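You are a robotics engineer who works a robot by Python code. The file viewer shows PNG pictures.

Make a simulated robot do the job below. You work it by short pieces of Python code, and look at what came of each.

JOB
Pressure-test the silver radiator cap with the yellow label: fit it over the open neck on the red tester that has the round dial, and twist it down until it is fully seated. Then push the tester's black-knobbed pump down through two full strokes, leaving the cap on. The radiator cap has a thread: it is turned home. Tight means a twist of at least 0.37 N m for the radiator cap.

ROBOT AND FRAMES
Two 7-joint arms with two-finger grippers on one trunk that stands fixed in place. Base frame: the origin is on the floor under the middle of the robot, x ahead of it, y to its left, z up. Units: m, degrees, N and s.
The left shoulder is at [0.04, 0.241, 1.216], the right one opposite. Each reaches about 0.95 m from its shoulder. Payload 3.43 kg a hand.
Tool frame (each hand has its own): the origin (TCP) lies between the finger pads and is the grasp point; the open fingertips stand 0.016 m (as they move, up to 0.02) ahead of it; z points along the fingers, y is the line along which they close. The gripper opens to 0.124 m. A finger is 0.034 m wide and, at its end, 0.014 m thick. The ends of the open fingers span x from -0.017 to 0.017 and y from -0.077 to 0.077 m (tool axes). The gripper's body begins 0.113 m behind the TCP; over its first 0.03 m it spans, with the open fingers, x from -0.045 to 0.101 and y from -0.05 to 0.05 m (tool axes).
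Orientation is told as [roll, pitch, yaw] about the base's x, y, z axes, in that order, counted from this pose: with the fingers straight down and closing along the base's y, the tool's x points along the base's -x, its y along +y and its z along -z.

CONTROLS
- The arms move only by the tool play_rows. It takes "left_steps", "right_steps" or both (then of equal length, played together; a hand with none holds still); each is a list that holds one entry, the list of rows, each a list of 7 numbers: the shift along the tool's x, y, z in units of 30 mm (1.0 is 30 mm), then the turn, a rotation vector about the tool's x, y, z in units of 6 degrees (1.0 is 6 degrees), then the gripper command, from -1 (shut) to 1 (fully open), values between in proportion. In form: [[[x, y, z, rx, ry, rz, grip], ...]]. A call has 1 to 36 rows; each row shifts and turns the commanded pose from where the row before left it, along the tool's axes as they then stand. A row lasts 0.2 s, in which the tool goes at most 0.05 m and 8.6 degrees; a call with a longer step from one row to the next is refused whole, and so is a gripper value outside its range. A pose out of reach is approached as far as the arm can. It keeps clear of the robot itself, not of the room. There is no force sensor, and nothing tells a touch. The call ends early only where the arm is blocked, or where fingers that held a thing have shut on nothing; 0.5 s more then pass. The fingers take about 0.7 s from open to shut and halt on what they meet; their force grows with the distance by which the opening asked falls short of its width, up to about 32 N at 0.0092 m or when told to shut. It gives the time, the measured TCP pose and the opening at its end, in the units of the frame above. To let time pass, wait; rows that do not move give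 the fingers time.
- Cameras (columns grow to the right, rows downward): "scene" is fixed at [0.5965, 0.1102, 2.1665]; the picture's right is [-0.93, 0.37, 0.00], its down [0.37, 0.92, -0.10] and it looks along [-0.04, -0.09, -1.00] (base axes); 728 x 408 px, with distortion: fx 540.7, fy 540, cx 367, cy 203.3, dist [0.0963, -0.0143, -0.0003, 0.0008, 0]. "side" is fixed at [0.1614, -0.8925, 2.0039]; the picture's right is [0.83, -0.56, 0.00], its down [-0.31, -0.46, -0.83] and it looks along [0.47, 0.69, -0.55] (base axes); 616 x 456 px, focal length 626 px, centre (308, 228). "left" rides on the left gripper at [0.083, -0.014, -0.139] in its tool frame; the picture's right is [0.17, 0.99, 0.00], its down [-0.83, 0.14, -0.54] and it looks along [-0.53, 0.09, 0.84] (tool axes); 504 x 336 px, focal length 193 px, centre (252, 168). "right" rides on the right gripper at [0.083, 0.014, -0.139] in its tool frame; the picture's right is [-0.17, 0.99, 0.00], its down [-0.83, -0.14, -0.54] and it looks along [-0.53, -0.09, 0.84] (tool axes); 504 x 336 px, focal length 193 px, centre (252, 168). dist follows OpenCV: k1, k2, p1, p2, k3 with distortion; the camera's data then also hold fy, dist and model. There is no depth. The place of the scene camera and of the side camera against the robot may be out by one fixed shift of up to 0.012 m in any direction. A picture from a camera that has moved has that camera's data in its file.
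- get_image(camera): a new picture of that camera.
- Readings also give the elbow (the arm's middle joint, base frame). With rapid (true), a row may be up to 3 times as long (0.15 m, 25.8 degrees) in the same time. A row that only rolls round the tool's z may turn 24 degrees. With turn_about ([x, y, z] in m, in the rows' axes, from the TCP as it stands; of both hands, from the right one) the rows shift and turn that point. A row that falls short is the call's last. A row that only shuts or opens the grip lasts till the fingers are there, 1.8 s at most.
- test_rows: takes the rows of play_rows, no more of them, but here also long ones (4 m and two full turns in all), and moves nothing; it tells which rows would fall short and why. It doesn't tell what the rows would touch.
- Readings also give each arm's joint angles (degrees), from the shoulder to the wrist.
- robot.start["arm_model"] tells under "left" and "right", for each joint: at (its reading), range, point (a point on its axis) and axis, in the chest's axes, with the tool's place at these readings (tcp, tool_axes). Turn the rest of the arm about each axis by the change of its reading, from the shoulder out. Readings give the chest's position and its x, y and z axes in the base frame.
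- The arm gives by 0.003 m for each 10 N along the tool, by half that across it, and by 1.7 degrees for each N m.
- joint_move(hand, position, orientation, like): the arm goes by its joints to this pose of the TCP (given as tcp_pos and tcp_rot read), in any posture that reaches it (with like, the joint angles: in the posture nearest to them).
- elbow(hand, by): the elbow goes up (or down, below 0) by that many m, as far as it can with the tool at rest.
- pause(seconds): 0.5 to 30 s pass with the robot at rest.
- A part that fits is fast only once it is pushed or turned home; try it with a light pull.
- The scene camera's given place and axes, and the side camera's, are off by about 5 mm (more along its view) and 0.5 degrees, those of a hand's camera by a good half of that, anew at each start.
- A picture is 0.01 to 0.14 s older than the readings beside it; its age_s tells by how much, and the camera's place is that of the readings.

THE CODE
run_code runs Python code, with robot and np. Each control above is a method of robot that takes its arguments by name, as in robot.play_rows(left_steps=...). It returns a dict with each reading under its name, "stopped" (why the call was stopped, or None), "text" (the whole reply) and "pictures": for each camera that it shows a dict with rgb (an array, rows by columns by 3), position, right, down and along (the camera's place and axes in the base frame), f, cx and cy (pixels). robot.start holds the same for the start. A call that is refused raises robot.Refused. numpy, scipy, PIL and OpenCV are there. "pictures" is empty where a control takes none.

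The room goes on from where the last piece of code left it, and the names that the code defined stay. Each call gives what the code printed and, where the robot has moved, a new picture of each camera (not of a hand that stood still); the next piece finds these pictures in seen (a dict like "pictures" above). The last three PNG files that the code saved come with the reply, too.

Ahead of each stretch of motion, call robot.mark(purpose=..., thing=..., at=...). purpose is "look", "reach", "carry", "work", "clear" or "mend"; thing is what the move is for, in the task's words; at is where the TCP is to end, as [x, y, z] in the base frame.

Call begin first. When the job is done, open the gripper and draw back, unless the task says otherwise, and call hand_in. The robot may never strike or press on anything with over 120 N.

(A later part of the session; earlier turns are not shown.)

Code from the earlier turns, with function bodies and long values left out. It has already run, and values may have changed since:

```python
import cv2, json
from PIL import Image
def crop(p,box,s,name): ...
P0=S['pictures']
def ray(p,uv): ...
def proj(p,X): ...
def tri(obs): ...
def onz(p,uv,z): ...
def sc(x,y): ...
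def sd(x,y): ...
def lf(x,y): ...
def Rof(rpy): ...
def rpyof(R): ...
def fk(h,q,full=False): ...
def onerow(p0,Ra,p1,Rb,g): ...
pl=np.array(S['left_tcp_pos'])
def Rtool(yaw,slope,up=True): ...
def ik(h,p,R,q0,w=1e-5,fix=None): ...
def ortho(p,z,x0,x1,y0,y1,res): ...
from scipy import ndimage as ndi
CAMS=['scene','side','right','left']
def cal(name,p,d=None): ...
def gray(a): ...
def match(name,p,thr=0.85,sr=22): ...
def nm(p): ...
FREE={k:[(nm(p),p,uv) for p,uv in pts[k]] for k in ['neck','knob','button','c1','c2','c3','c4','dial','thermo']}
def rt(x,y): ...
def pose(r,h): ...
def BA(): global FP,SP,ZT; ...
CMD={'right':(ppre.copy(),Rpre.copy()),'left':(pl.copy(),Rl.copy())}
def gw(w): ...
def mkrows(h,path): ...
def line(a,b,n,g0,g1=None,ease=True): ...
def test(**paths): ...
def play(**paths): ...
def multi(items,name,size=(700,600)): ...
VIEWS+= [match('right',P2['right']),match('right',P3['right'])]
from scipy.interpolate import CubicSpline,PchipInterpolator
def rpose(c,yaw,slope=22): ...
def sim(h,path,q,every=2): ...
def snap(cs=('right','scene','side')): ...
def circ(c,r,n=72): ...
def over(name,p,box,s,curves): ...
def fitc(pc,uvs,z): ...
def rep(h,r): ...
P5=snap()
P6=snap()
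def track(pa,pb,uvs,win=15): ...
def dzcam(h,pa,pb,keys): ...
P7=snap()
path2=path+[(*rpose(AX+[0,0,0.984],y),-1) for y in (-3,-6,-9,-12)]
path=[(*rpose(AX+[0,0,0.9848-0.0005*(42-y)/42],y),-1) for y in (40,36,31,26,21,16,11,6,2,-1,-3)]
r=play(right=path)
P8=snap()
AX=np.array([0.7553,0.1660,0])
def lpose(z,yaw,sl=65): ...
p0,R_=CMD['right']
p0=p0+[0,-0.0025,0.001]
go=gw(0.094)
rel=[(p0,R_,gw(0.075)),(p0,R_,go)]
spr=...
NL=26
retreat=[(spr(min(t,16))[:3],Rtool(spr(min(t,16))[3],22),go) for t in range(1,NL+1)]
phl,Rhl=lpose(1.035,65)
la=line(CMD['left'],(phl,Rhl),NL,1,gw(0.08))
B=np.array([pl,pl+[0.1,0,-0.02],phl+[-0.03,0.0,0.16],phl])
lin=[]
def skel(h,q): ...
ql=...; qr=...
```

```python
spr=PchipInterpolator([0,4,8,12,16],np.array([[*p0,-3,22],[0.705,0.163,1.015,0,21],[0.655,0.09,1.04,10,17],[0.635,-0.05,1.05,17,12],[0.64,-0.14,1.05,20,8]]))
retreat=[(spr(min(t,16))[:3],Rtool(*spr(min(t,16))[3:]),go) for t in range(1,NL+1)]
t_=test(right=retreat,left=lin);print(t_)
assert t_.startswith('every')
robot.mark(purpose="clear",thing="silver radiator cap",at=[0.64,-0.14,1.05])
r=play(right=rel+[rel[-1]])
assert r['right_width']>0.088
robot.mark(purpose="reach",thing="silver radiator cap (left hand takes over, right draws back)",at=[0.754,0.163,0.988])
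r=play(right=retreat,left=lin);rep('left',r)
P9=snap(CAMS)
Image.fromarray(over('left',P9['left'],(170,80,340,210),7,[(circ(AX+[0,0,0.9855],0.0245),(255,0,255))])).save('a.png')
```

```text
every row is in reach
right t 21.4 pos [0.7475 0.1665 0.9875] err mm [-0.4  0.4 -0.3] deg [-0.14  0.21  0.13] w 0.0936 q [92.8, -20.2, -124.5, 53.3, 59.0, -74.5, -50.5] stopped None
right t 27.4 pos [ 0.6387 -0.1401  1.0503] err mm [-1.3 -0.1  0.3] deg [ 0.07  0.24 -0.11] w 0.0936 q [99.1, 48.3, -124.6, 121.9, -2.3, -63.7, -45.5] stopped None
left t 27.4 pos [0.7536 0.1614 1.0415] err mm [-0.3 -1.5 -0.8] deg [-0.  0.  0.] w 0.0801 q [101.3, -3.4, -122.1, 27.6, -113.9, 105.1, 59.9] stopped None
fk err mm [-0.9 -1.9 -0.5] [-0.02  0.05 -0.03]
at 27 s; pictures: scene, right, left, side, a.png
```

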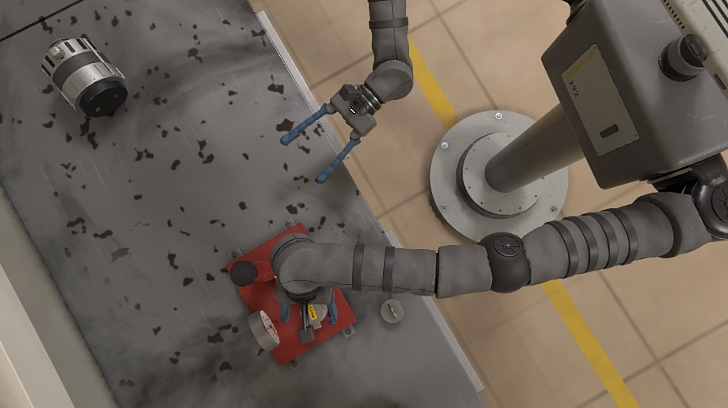

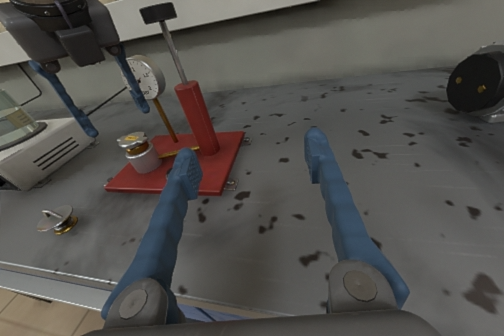

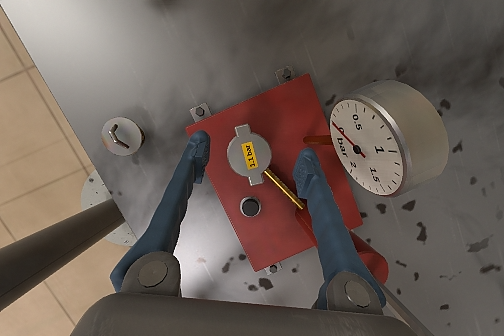

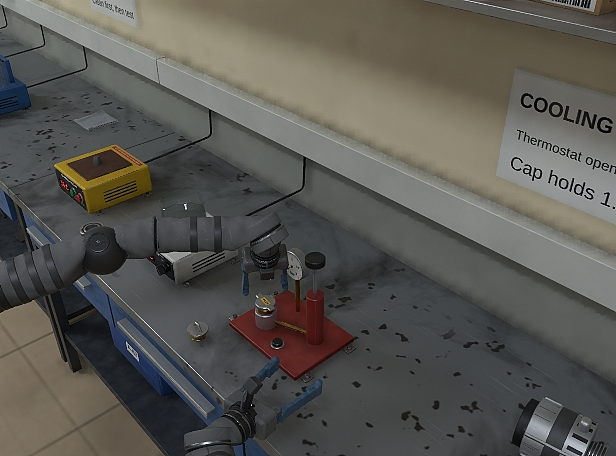

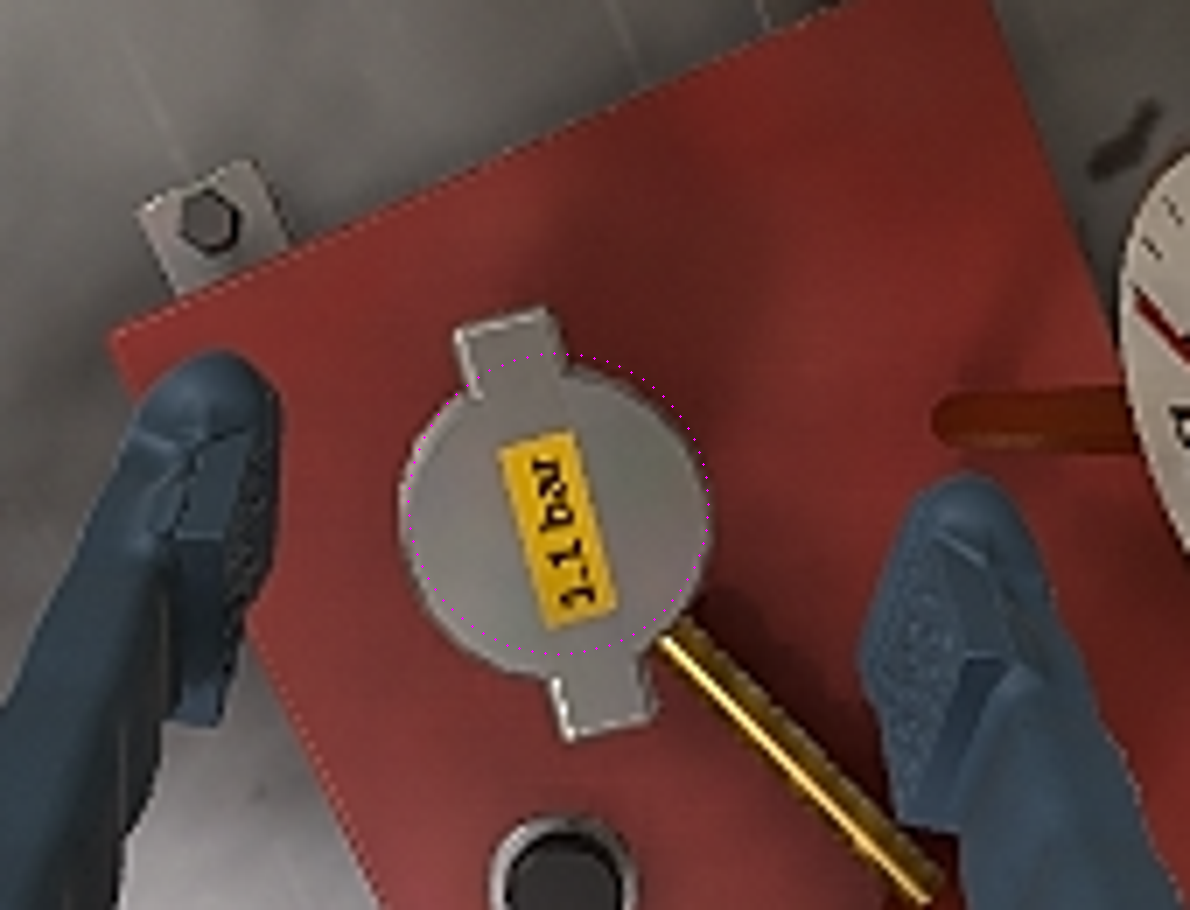

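```python
VIEWS+=[match('left',P9['left']),match('right',P9['right']),match('right',P8['right'])];print([len(v[2]) for v in VIEWS])
FREE['c2'].append(('left',P9['left'],np.array([170+104/7,80+334/7])))
multi([(P9['scene'],(275,280,345,340)),(P9['side'],(230,270,300,330))],'b.png')
crop(P9['right'],(70,80,190,190),8,'a.png')
Image.fromarray(np.vstack([np.hstack([Image.fromarray(P9[c]['rgb']).crop(b).resize((500,500),Image.BICUBIC) for b in bs]) for c,bs in [('right',[(107,277,157,327),(335,260,385,310)]),('left',[(128,248,178,298),(334,268,384,318)])]])).save('c.png')
```

```text
[75, 47, 60, 52, 32, 27, 27, 5, 13, 49, 11]
at 27 s; pictures: b.png, a.png, c.png
```

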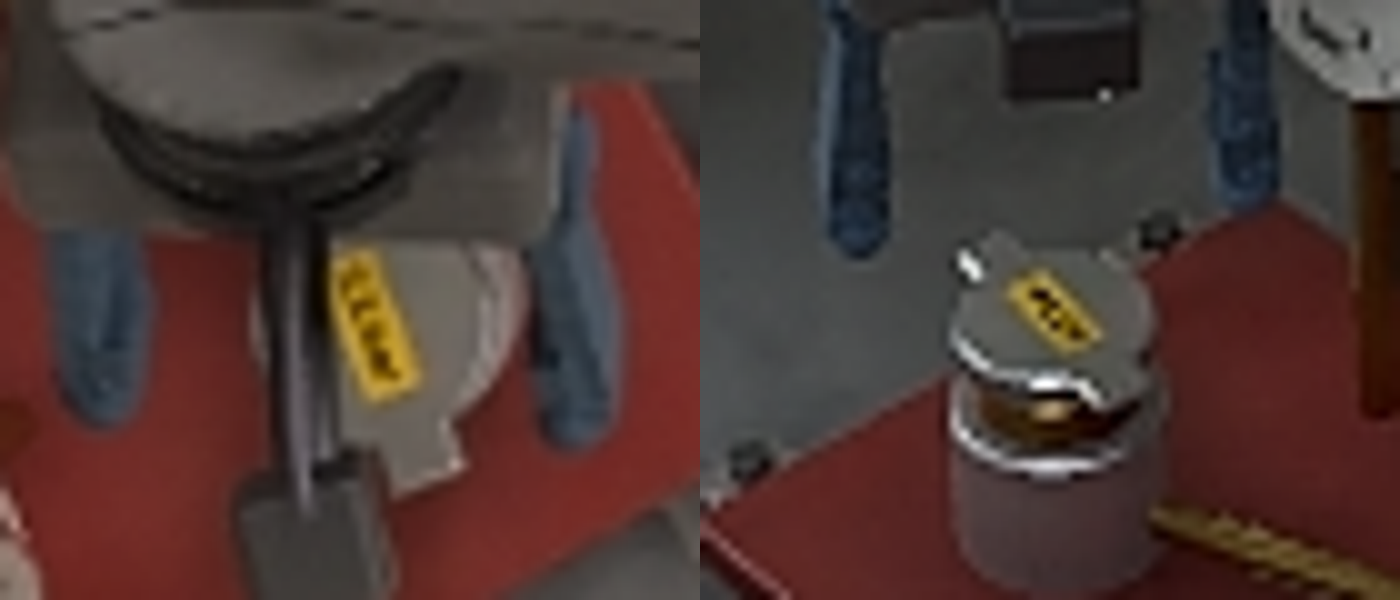

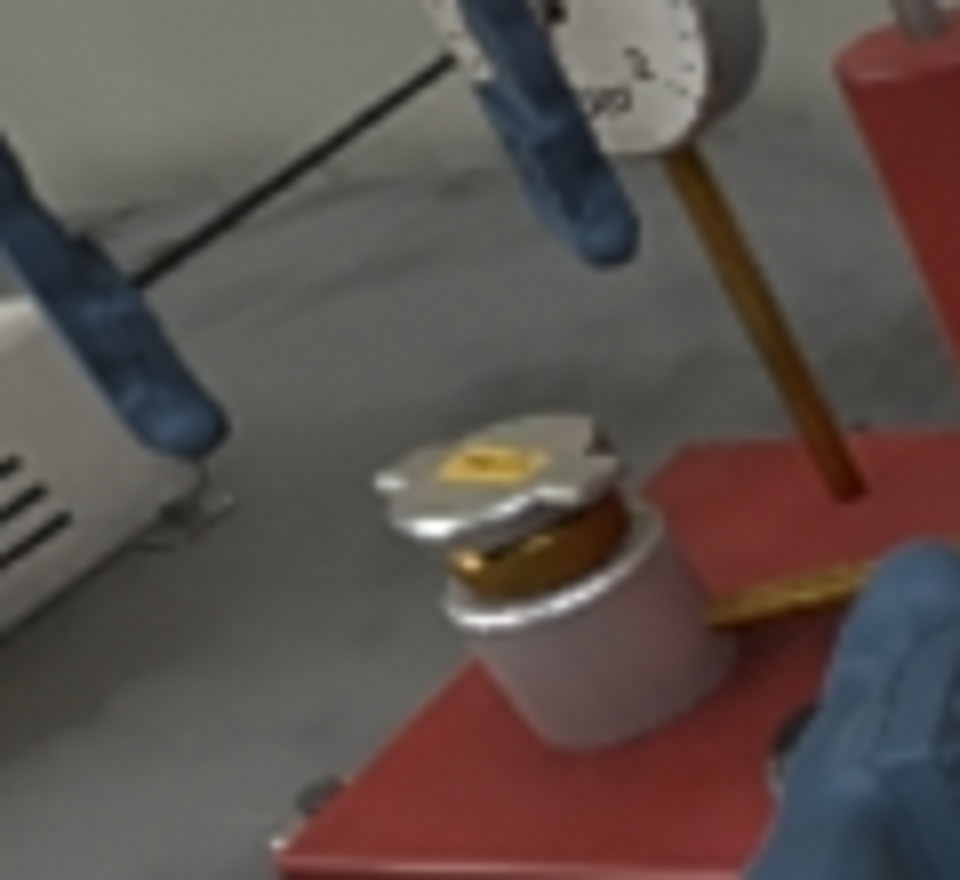

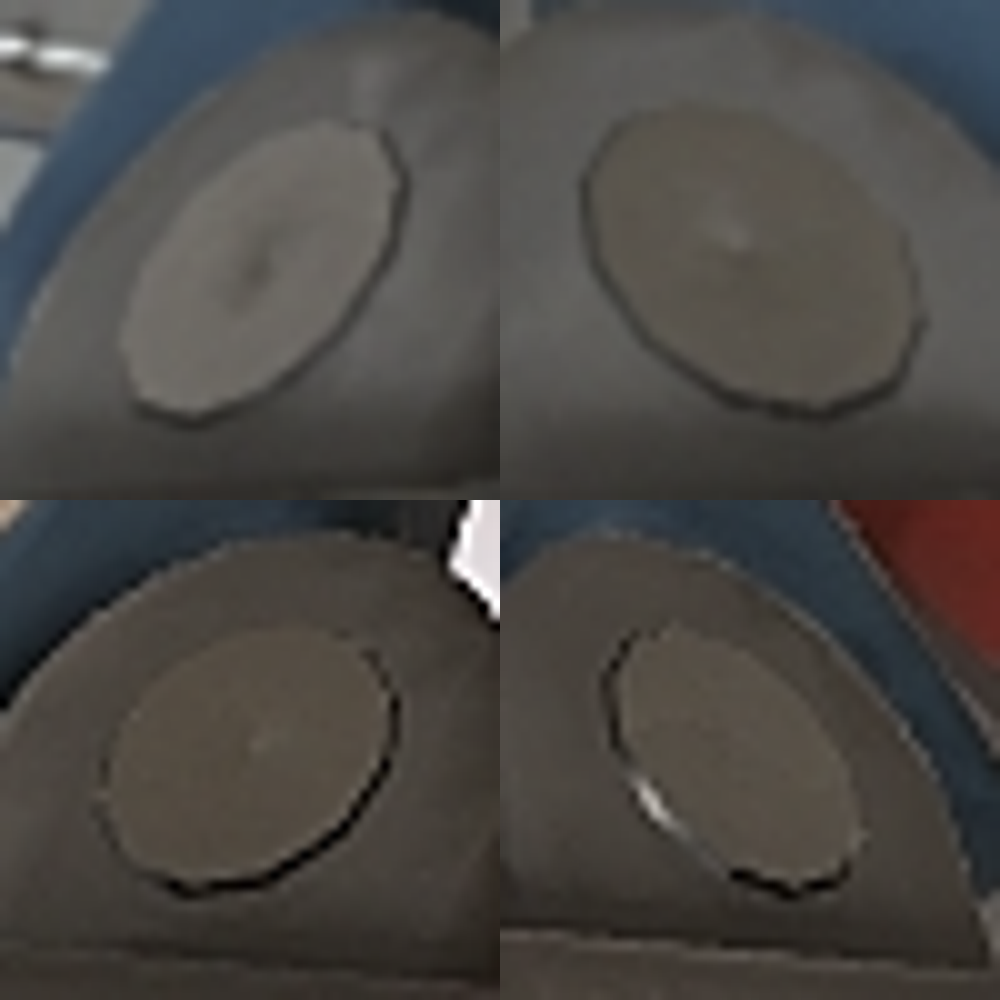

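```python
FREE['on']=[('scene',P9['scene'],np.array([275+370/10,280+326/10])),('side',P9['side'],np.array([230+354/10,270+311/10])),('left',P9['left'],np.array([170+557/7,80+529/7])),('right',P9['right'],np.array([70+493/8,80+465/8]))]
FREE['c2'].append(('right',P9['right'],np.array([70+275/8,80+858/8])))
BA()
def toolcam(h,P,r_):
    p,R=pose(r_,h);q=dict(P[h]);q['position']=np.array([0.0833,0.014 if h=='right' else -0.014,-0.139])
    for k in('right','down','along'):q[k]=R.T@q[k]
    return cal(h,q)
tr,tl=toolcam('right',P9,r),toolcam('left',P9,r)
print(tri([(tr,np.array([133,303.5])),(tl,np.array([153.5,273]))]),tri([(tr,np.array([359,284.5])),(tl,np.array([357,293]))]))
for n_,a,b in [('L',(230+158/10,270+228/10),(70+180/8,80+415/8)),('R',(230+543/10,270+180/10),(70+603/8,80+232/8))]:
    X,e=tri([(cal('side',P9['side']),np.array(a)),(cal('right',P9['right']),np.array(b))]);print(n_,X,CMD['left'][1].T@(X-CMD['left'][0]),e)
```

```text
scene [ 6.1148 -3.2827 -2.0594] [ 0.3214 -0.0329  0.2284]
side [ 4.6933 -6.1291  3.6917] [ 0.0389 -0.0592  0.2952]
right [ 1.5434 -0.7972  2.5268] [-0.2011 -0.1404 -0.0419]
left [-0.6653 -2.559  -2.8973] [-0.2517 -0.1962 -0.5827]
ZT 0.900015119385664 0.0008199711816664875 med 0.12367000182640217
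neck [0.7548 0.1658 0.9729] [0.0007 0.0008 0.0016] [(0.1, 0.0), (0.0, 0.3), (-0.2, 1.3), (-0.6, -0.2)]
knob [0.8215 0.0438 1.1674] [0.001  0.0008 0.0016] [(0.0, 0.1), (-0.1, 0.4), (-0.2, 0.7)]
button [0.7354 0.0826 0.9248] [0.0009 0.0008 0.0022] [(0.3, 0.0), (-0.0, 0.7), (-0.3, 1.0), (0.1, 0.8)]
c1 [ 0.7127 -0.0307  0.9117] [0.0009 0.0008 0.0017] [(-0.1, 0.1), (-0.2, 0.1), (-0.3, 0.3)]
c2 [0.6774 0.2242 0.9135] [0.0006 0.0006 0.0013] [(0.0, -0.1), (0.1, 0.0), (-0.4, 1.3), (-0.4, -0.2), (0.4, -0.3), (-0.9, 1.6)]
c3 [0.8719 0.252  0.9123] [0.0011 0.0009 0.0019] [(-0.0, 0.1), (-0.0, 0.0), (-0.3, 0.2)]
c4 [ 0.9095 -0.0024  0.9124] [0.0011 0.0008 0.0017] [(-0.2, -0.0), (-0.2, 0.0), (-0.2, 0.0)]
dial [0.829  0.156  1.0695] [0.0009 0.0008 0.0016] [(0.0, -0.1), (0.0, 0.0), (-0.0, 0.4)]
thermo [0.5931 0.2327 0.9354] [0.0009 0.0009 0.002 ] [(0.0, 0.1), (-0.4, 0.3), (-0.3, 1.2)]
cap [ 0.9446 -0.1816  0.9265] [0.0009 0.0005 0.0013] [(-0.1, -0.4), (0.0, 0.1), (0.2, 0.4), (-0.1, 0.1), (-1.0, -0.1), (-0.2, -0.1), (0.8, 0.1)]
held [0.756  0.1646 1.0364] [0.0006 0.001  0.0016] [(-0.3, 0.1), (-0.7, -0.2)]
on [0.7547 0.1659 0.9869] [0.0006 0.0006 0.0011] [(-0.0, 0.0), (0.1, 0.2), (0.2, -0.3), (-0.4, 0.8)]
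(array([ 0.016 , -0.0371, -0.1054]), [array([ 0.3, -2.6]), array([-0.6,  2.5])]) (array([ 0.0145,  0.0378, -0.1045]), [array([-1.1, -2.7]), array([0.6, 2.3])])
L [0.7069 0.1735 1.0315] [-0.0139 -0.047   0.0054] [array([ 0.5, -0.1]), array([-0.8,  0.4])]
R [0.795  0.1371 1.0298] [-0.0107  0.0482  0.0088] [array([0.4, 0.1]), array([-0.7,  0.1])]
at 27 s; pictures: none, as the robot has not moved
```

```python
AX=np.array([0.7551,0.1659,0])
gg=gw(0.044);gO=gw(0.08)
tgt=lpose(0.982,65)
path=line(CMD['left'],tgt,5,gO)+[(*tgt,gw(0.06)),(*tgt,gg),(*tgt,gg)]
r=play(left=path);rep('left',r)
P10=snap(CAMS)
def show(P,name='a.png'):
    multi([(P['left'],(190,95,310,200)),(P['right'],(100,110,180,180))],name,(720,630))
show(P10)
```

```text
left t 30.0 pos [0.7525 0.1622 0.9887] err mm [-1.2 -0.6 -0.6] deg [0.04 0.08 0.04] w 0.0519 q [97.2, -2.6, -121.5, 29.6, -114.6, 100.5, 65.2] stopped None
fk err mm [-1.5 -2.2 -0. ] [-0.01  0.09  0.14]
at 30 s; pictures: scene, left, side, a.png
```

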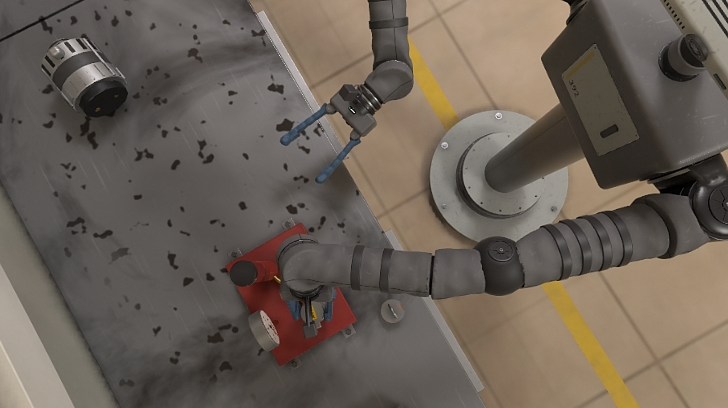

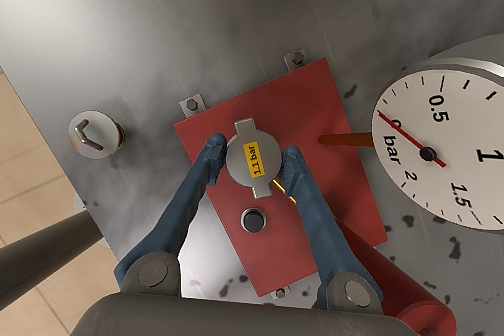

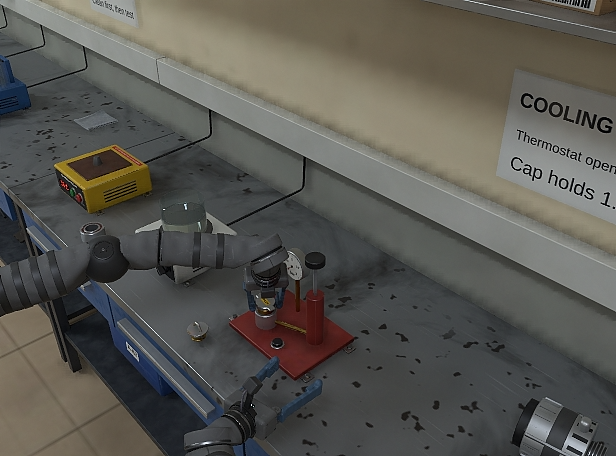

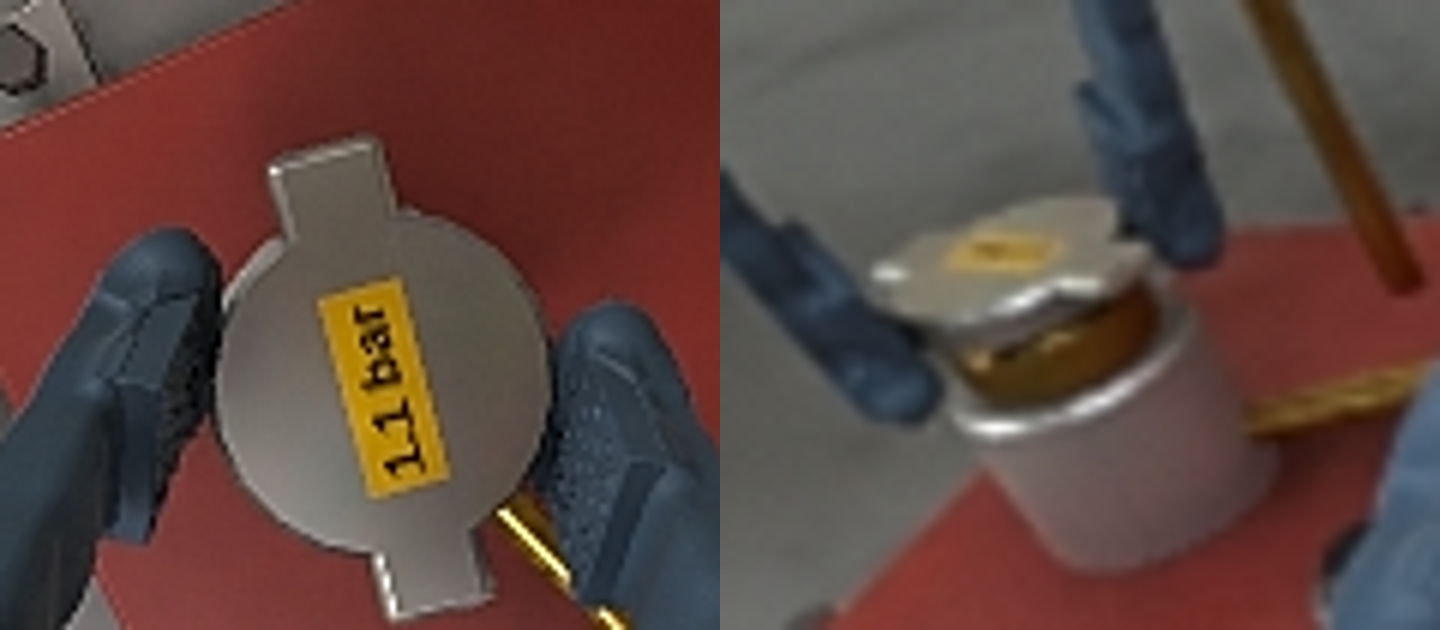

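```python
def lp(z,yaw,back=0.0):
    p,R=lpose(z,yaw);a=np.radians(yaw);return p-back*np.array([np.cos(a),np.sin(a),0]),R
def prof(a,b,vmax=8.2):
    n=int(np.ceil(abs(b-a)/vmax+1.6));w=np.ones(n)
    if n>=4:w[0]=w[-1]=0.4;w[1]=w[-2]=0.8
    s=np.cumsum(w)/w.sum();return [(a+(b-a)*t,t) for t in s]
path=[(*lp(0.9812-0.0017*t,y,0.0015*min(1,4*t)),gg) for y,t in prof(65,-77)]
t_=test(left=path);print(t_);assert t_.startswith('every')
robot.mark(purpose="work",thing="silver radiator cap: turn it clockwise",at=list(path[-1][0]))
r=play(left=path);rep('left',r)
P11=snap(CAMS);show(P11)
def label(h,P,z):
    p=P[h];pc=cal(h,p);res=0.0002
    o=ortho(pc,z,AX[0]-0.022,AX[0]+0.022,AX[1]-0.022,AX[1]+0.022,res).astype(float)
    y=o[...,0]-o[...,2];m=y>0.5*(np.percentile(y,97)+np.median(y))
    m=ndi.binary_fill_holes(ndi.binary_closing(m,iterations=6));lab,n=ndi.label(m);m=lab==lab[110,110]
    hull=cv2.convexHull(np.argwhere(m).astype(np.int32));M=cv2.moments(hull)
    ang=0.5*np.degrees(np.arctan2(2*M['mu11'],M['mu20']-M['mu02']))
    return round((ang-90+90)%180-90,1),np.array([AX[0]+0.022-M['m10']/M['m00']*res,AX[1]+0.022-M['m01']/M['m00']*res])
print(label('left',P9,0.9868),label('left',P10,0.9868),label('left',P11,0.985))
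def capz(P,h='right'):
    a,c=label(h,P,0.986);o=cal(h,P[h])['position'];d=np.r_[c,0.986]-o;t=(AX[:2]-o[:2])@d[:2]/(d[:2]@d[:2]);return round(o[2]+t*d[2],4)
for P in (P9,P10,P11):
    print(capz(P))
```

```text
every row is in reach
left t 34.1 pos [0.7263 0.1702 0.9888] err mm [-27.7  -0.5   2. ] deg [ 1.56  1.22 55.94] w 0.0575 q [101.2, 29.5, -110.2, 73.3, -103.7, 67.4, 4.7] stopped stopped in row 14 (left hand): the arm was blocked; the commanded pose is now the measured one
time_s: 34.1
left_tcp_pos: [0.7263, 0.1702, 0.9888]
left_tcp_rot: [-0.1, 23.1, 158.9]
left_width: 0.0575
left_joint angles: [101.2, 29.5, -110.2, 73.3, -103.7, 67.4, 4.7]
left_elbow: [0.3696, 0.3958, 1.2693]
right_tcp_pos: [0.639, -0.1427, 1.0506]
right_tcp_rot: [-0.3, 82.1, -160.3]
right_width: 0.0936
right_joint angles: [98.9, 48.6, -124.6, 121.9, -2.8, -63.5, -45.5]
right_elbow: [0.3006, -0.4992, 1.2385]
left joints allow a turn about the tool's z of: [170.0, -170.0]
chest position: [-0.0008, -0.0006, 1.2154]
chest axes: [[1.0, -0.0004, 0.0003], [0.0004, 1.0, 0.0001], [-0.0003, -0.0001, 1.0]]
stopped in row 14 (left hand): the arm was blocked; the commanded pose is now the measured one
fk err mm [-27.4  -1.1   1.7] [ 1.41  1.3  55.97]
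(np.float64(-0.8), array([0.7547, 0.1655])) (np.float64(-0.9), array([0.7556, 0.1655])) (np.float64(-27.0), array([0.7558, 0.1644]))
0.988
0.9879
0.9868
at 34 s; pictures: scene, left, side, a.png
```

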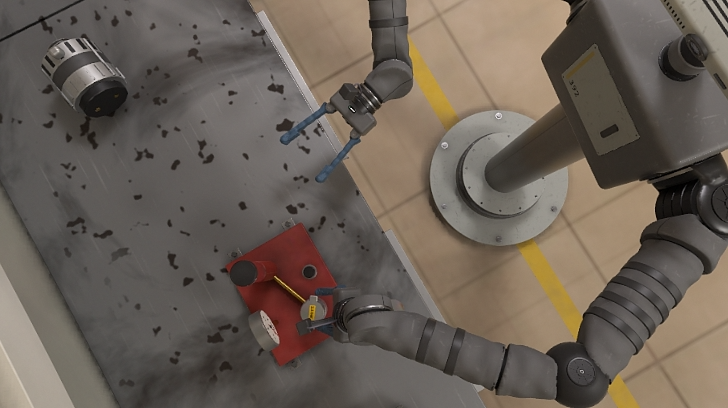

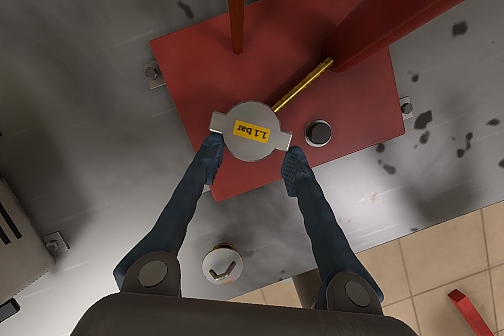

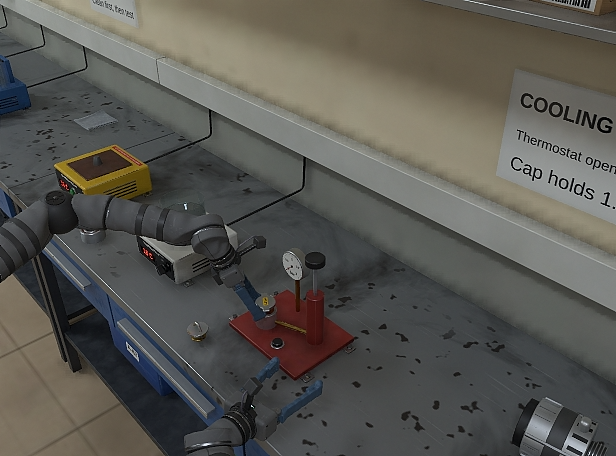

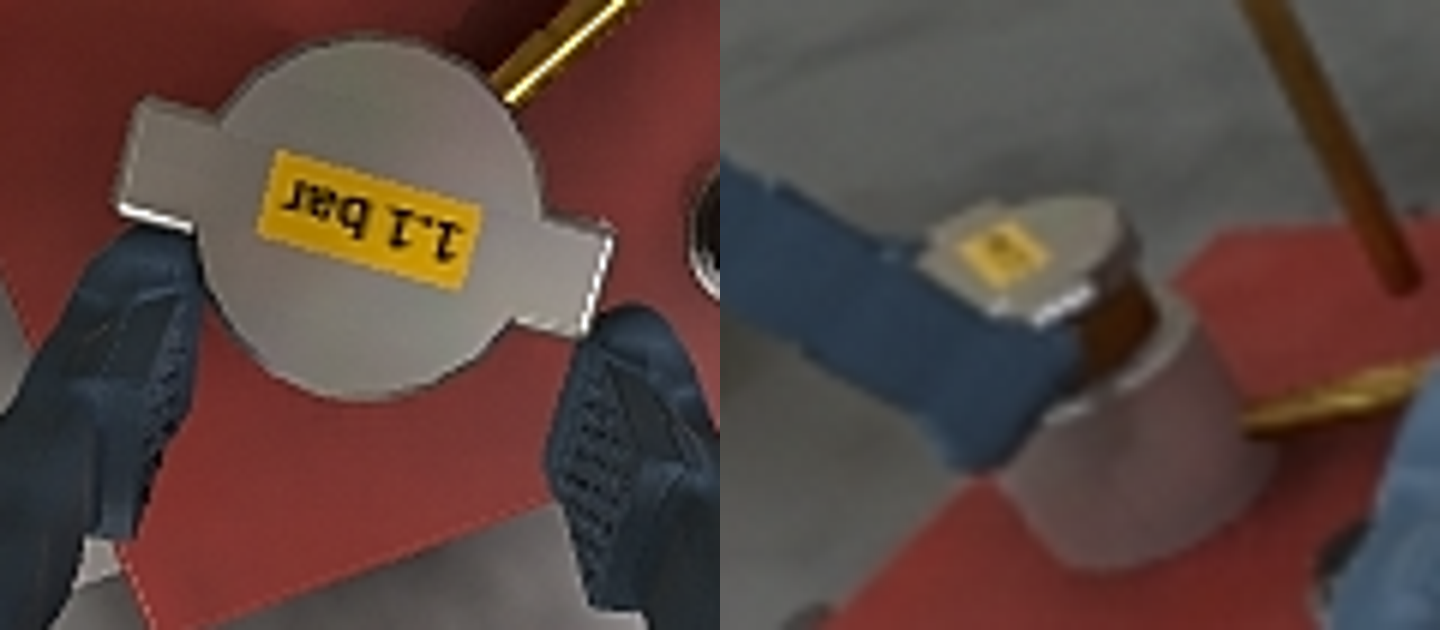

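```python
pm,Rm=pose(r,'left');pf,Rf=fk('left',r['left_joint angles'])
CMD['left']=((pm+pf)/2,Rm);print(pm,pf)
multi([(P['side'],(240,285,292,335)) for P in (P9,P10,P11)],'a.png',(520,500))
multi([(P['scene'],(288,287,340,337)) for P in (P6,P8,P11)],'b.png',(520,500))
multi([(P['right'],(108,120,168,178)) for P in (P9,P10,P11)],'c.png',(520,500))
for P in (P5,P6,P7,P8,P11):print(label('scene',P,0.9865))
for P in (P8,P9,P11):print(label('side',P,0.9865),capz(P,'side'))
for P in (P5,P6,P7,P8):print(label('right',P,0.9865))
```

```text
[0.7263 0.1702 0.9888] [0.7266 0.1696 0.9885]
(np.float64(62.5), array([0.7551, 0.1668]))
(np.float64(63.0), array([0.7546, 0.1658]))
(np.float64(44.5), array([0.7547, 0.1656]))
(np.float64(-0.3), array([0.7545, 0.1658]))
(np.float64(-24.7), array([0.7539, 0.1649]))
(np.float64(-1.3), array([0.7547, 0.1666])) 0.9868
(np.float64(-2.1), array([0.7547, 0.1668])) 0.987
(np.float64(-27.5), array([0.7544, 0.1658])) 0.9862
(np.float64(62.6), array([0.7544, 0.1672]))
(np.float64(62.8), array([0.7546, 0.1656]))
(np.float64(44.2), array([0.7567, 0.1652]))
(np.float64(-0.7), array([0.7538, 0.1664]))
at 34 s; pictures: a.png, b.png, c.png
```

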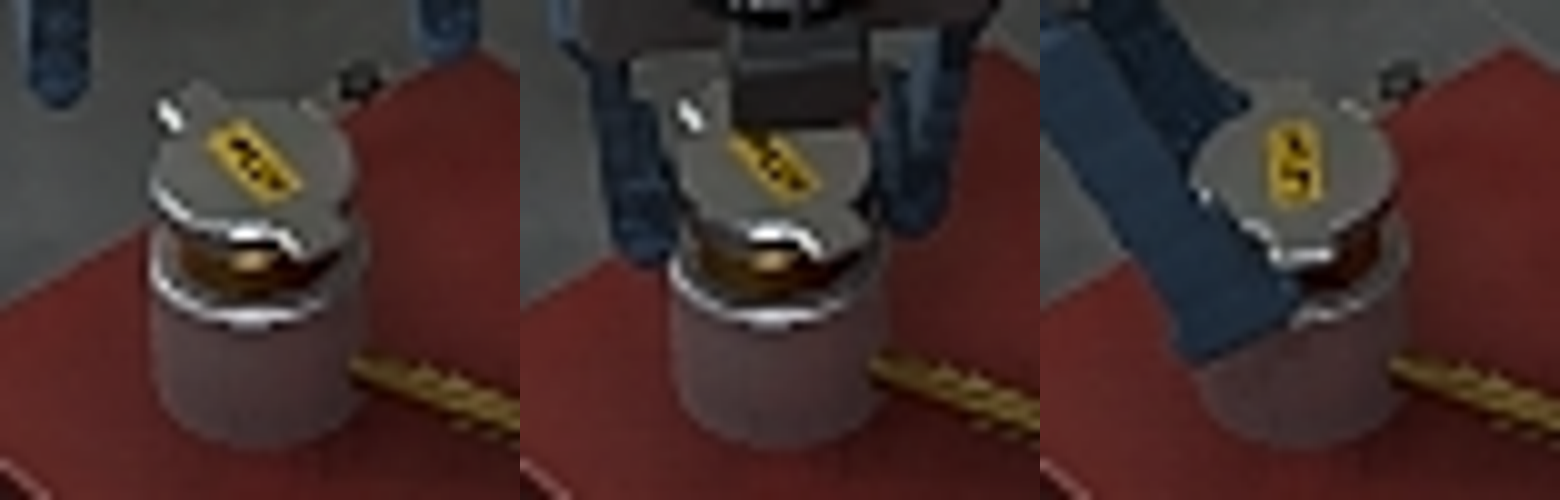

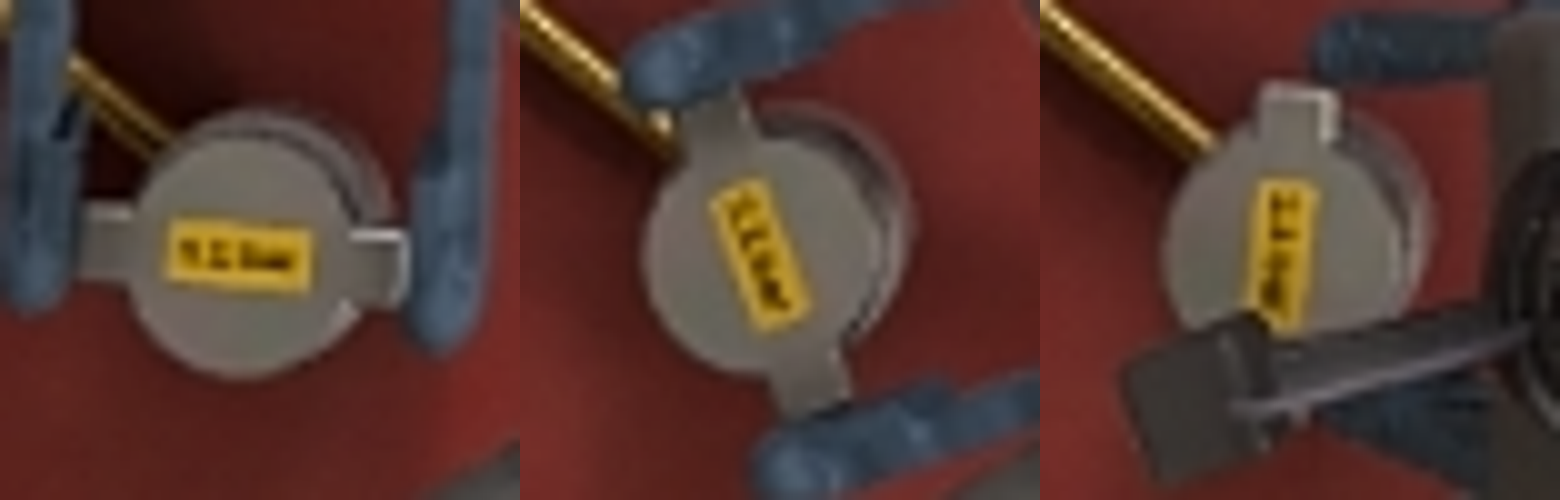

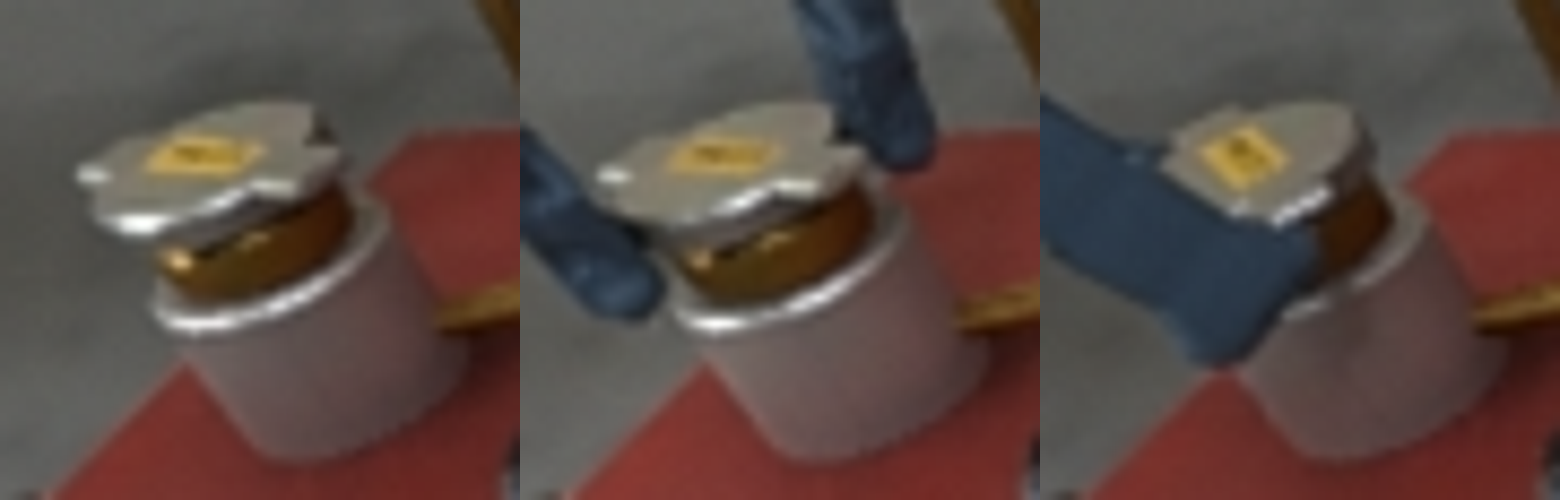

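```python
tgt=lp(0.983,-26.3)
robot.mark(purpose="mend",thing="silver radiator cap: grip anew after the slip to confirm it is tight",at=list(tgt[0]))
pa,Ra=CMD['left'];g9=gw(0.092)
lat=Ra[:,1]*((tgt[0]-pa)@Ra[:,1]);bk=-0.002*np.array([0.93,-0.36,0])
mid=(pa+lat*0.6+bk,Ra)
path=[(pa+bk/2,Ra,g9),(pa+bk,Ra,g9),(pa+bk+0.2*lat,Ra,g9),(*mid,g9)]+line(mid,tgt,5,g9)
print(test(left=path))
r=play(left=path);rep('left',r)
P12=snap(CAMS);show(P12);print(label('left',P12,0.986),capz(P12),capz(P12,'side'))
```

```text
every row is in reach
left t 37.0 pos [0.7515 0.1686 0.9897] err mm [-0.6  1.2 -0.6] deg [ 0.08 -0.04 -0.16] w 0.0915 q [98.9, 27.8, -107.9, 66.5, -100.1, 65.9, -6.1] stopped None
fk err mm [-1.7  0.4 -0.8] [-0.05  0.06 -0.15]
(np.float64(-26.9), array([0.7549, 0.1649])) 0.986 0.9872
at 37 s; pictures: scene, left, side, a.png
```

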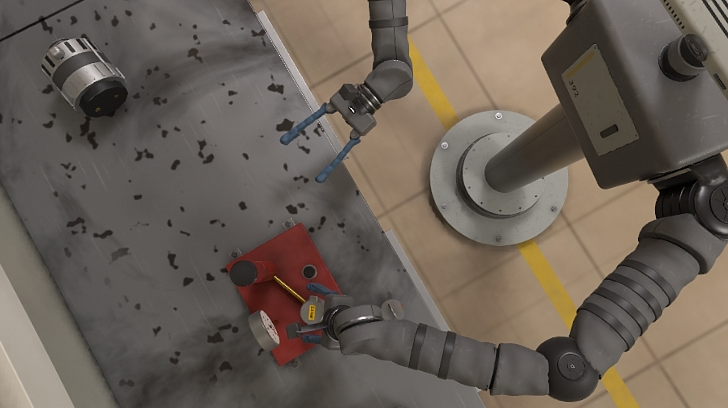

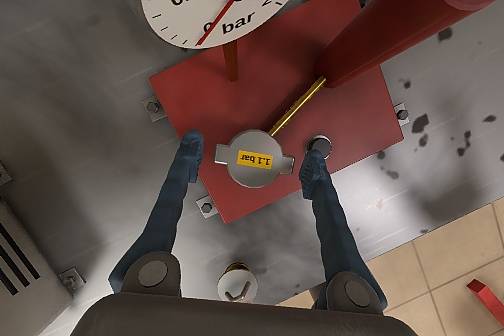

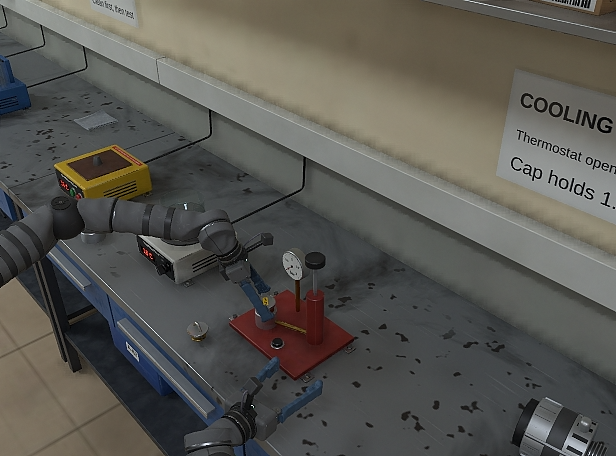

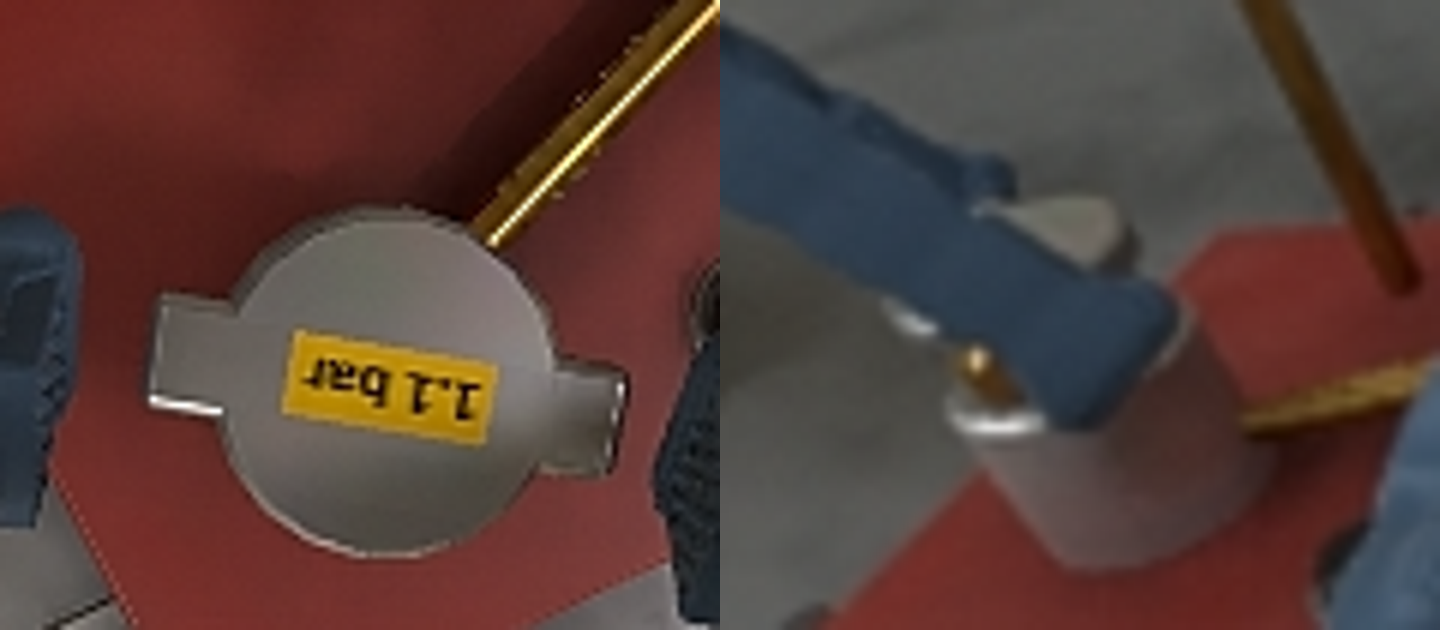

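```python
robot.mark(purpose="work",thing="silver radiator cap: confirm it is tight",at=list(tgt[0]))
tg=lp(0.9828,-26.4)
path=[(*tg,gw(0.078)),(*tg,gw(0.066)),(*tg,-1)]+[(*lp(0.9826,y),-1) for y in (-27.2,-28.3,-29.4)]
r=play(left=path);rep('left',r)
P13=snap(CAMS);print(label('left',P13,0.986),label('scene',P12,0.986),label('scene',P13,0.986))
multi([(P['left'],(195,110,315,205)) for P in (P12,P13)],'a.png',(720,570))
```

```text
left t 38.9 pos [0.7519 0.1659 0.9899] err mm [-0.3 -1.7  0. ] deg [-0.16  0.09  1.22] w 0.0722 q [98.6, 27.7, -107.4, 65.7, -99.1, 66.0, -8.9] stopped None
fk err mm [-0.8 -1.2  0.3] [-0.21  0.05  1.21]
(np.float64(-27.4), array([0.7541, 0.165 ])) (np.float64(-27.0), array([0.7548, 0.1658])) (np.float64(-27.4), array([0.7548, 0.1658]))
at 39 s; pictures: scene, left, side, a.png
```

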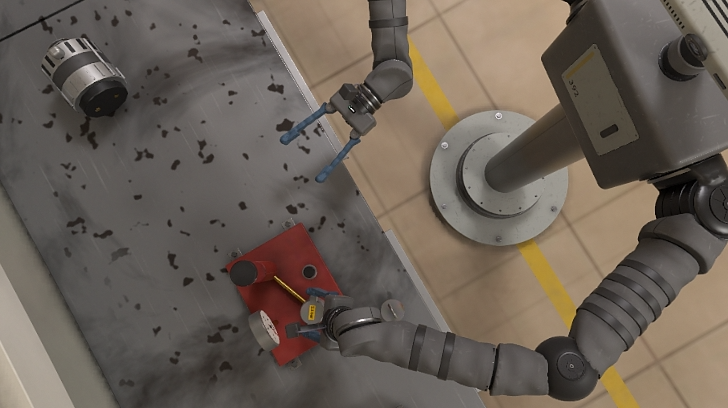

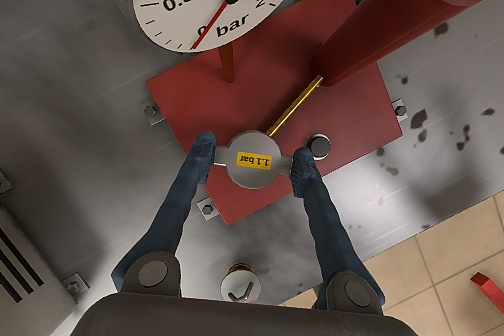

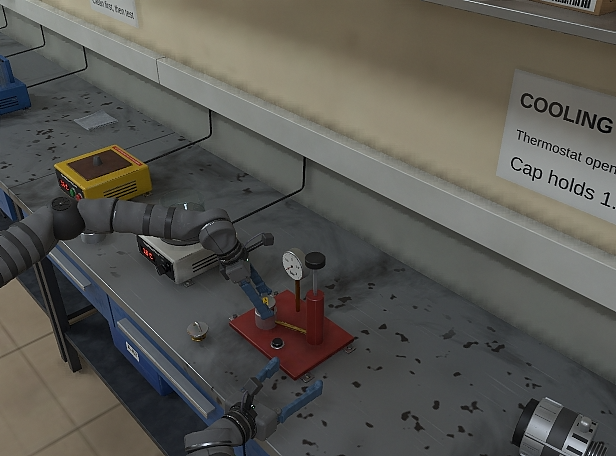

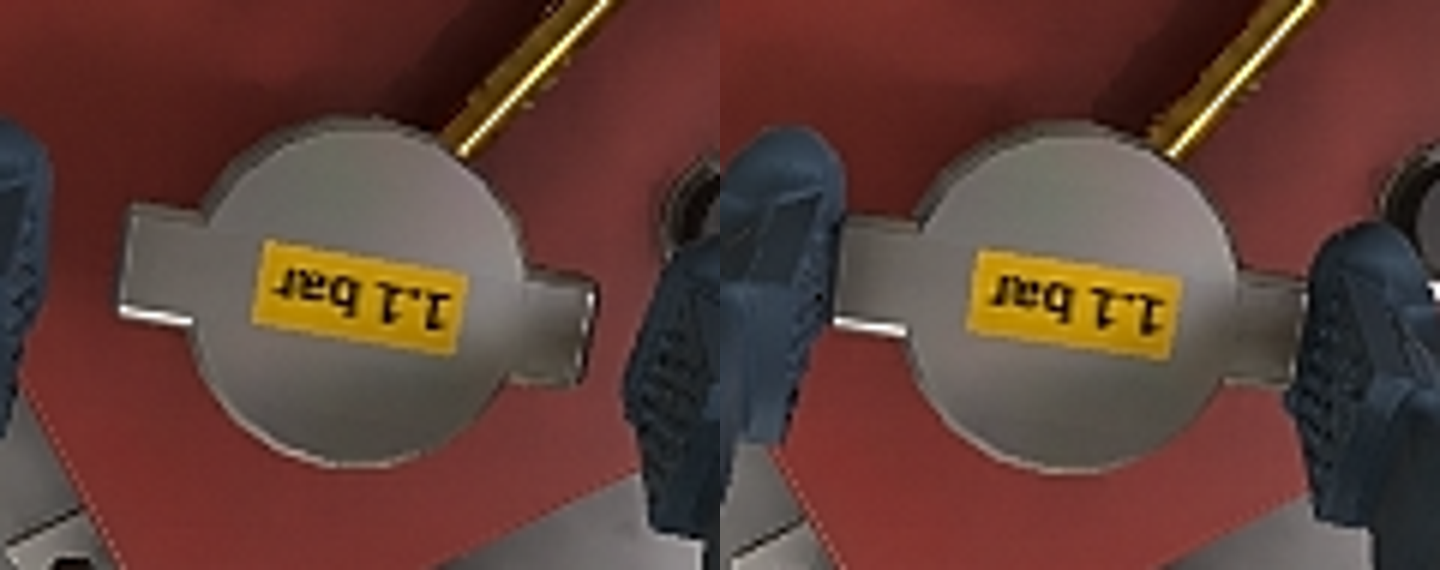

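```python
robot.mark(purpose="work",thing="silver radiator cap: light pull to check it holds",at=list(lp(0.9862,-29)[0]))
r=play(left=[(*lp(z,-29.0),-1) for z in (0.9845,0.9864)]);rep('left',r)
P14=snap(CAMS)
multi([(P['right'],(108,120,168,178)) for P in (P13,P14)],'a.png',(620,600))
K=FP['knob'].copy();print(K)
cvs=[(circ(K,0.025),(0,255,0)),(circ(K-[0,0,0.02],0.025),(0,255,255)),(circ([K[0],K[1],1.057],0.021),(255,255,0))]
Image.fromarray(np.hstack([over('right',P14['right'],(125,0,225,110),7,cvs),over('side',P0['side'],(290,245,340,315),11,cvs)])).save('b.png')
```

```text
left t 39.5 pos [0.7519 0.1659 0.9899] err mm [-0.2 -1.6 -3.8] deg [-0.16  0.09  0.72] w 0.0722 q [98.6, 27.6, -107.4, 65.6, -99.0, 66.2, -9.2] stopped None
fk err mm [-1.3 -1.8 -3.7] [-0.14  0.2   0.63]
[0.8215 0.0438 1.1674]
at 40 s; pictures: scene, side, a.png, b.png
```

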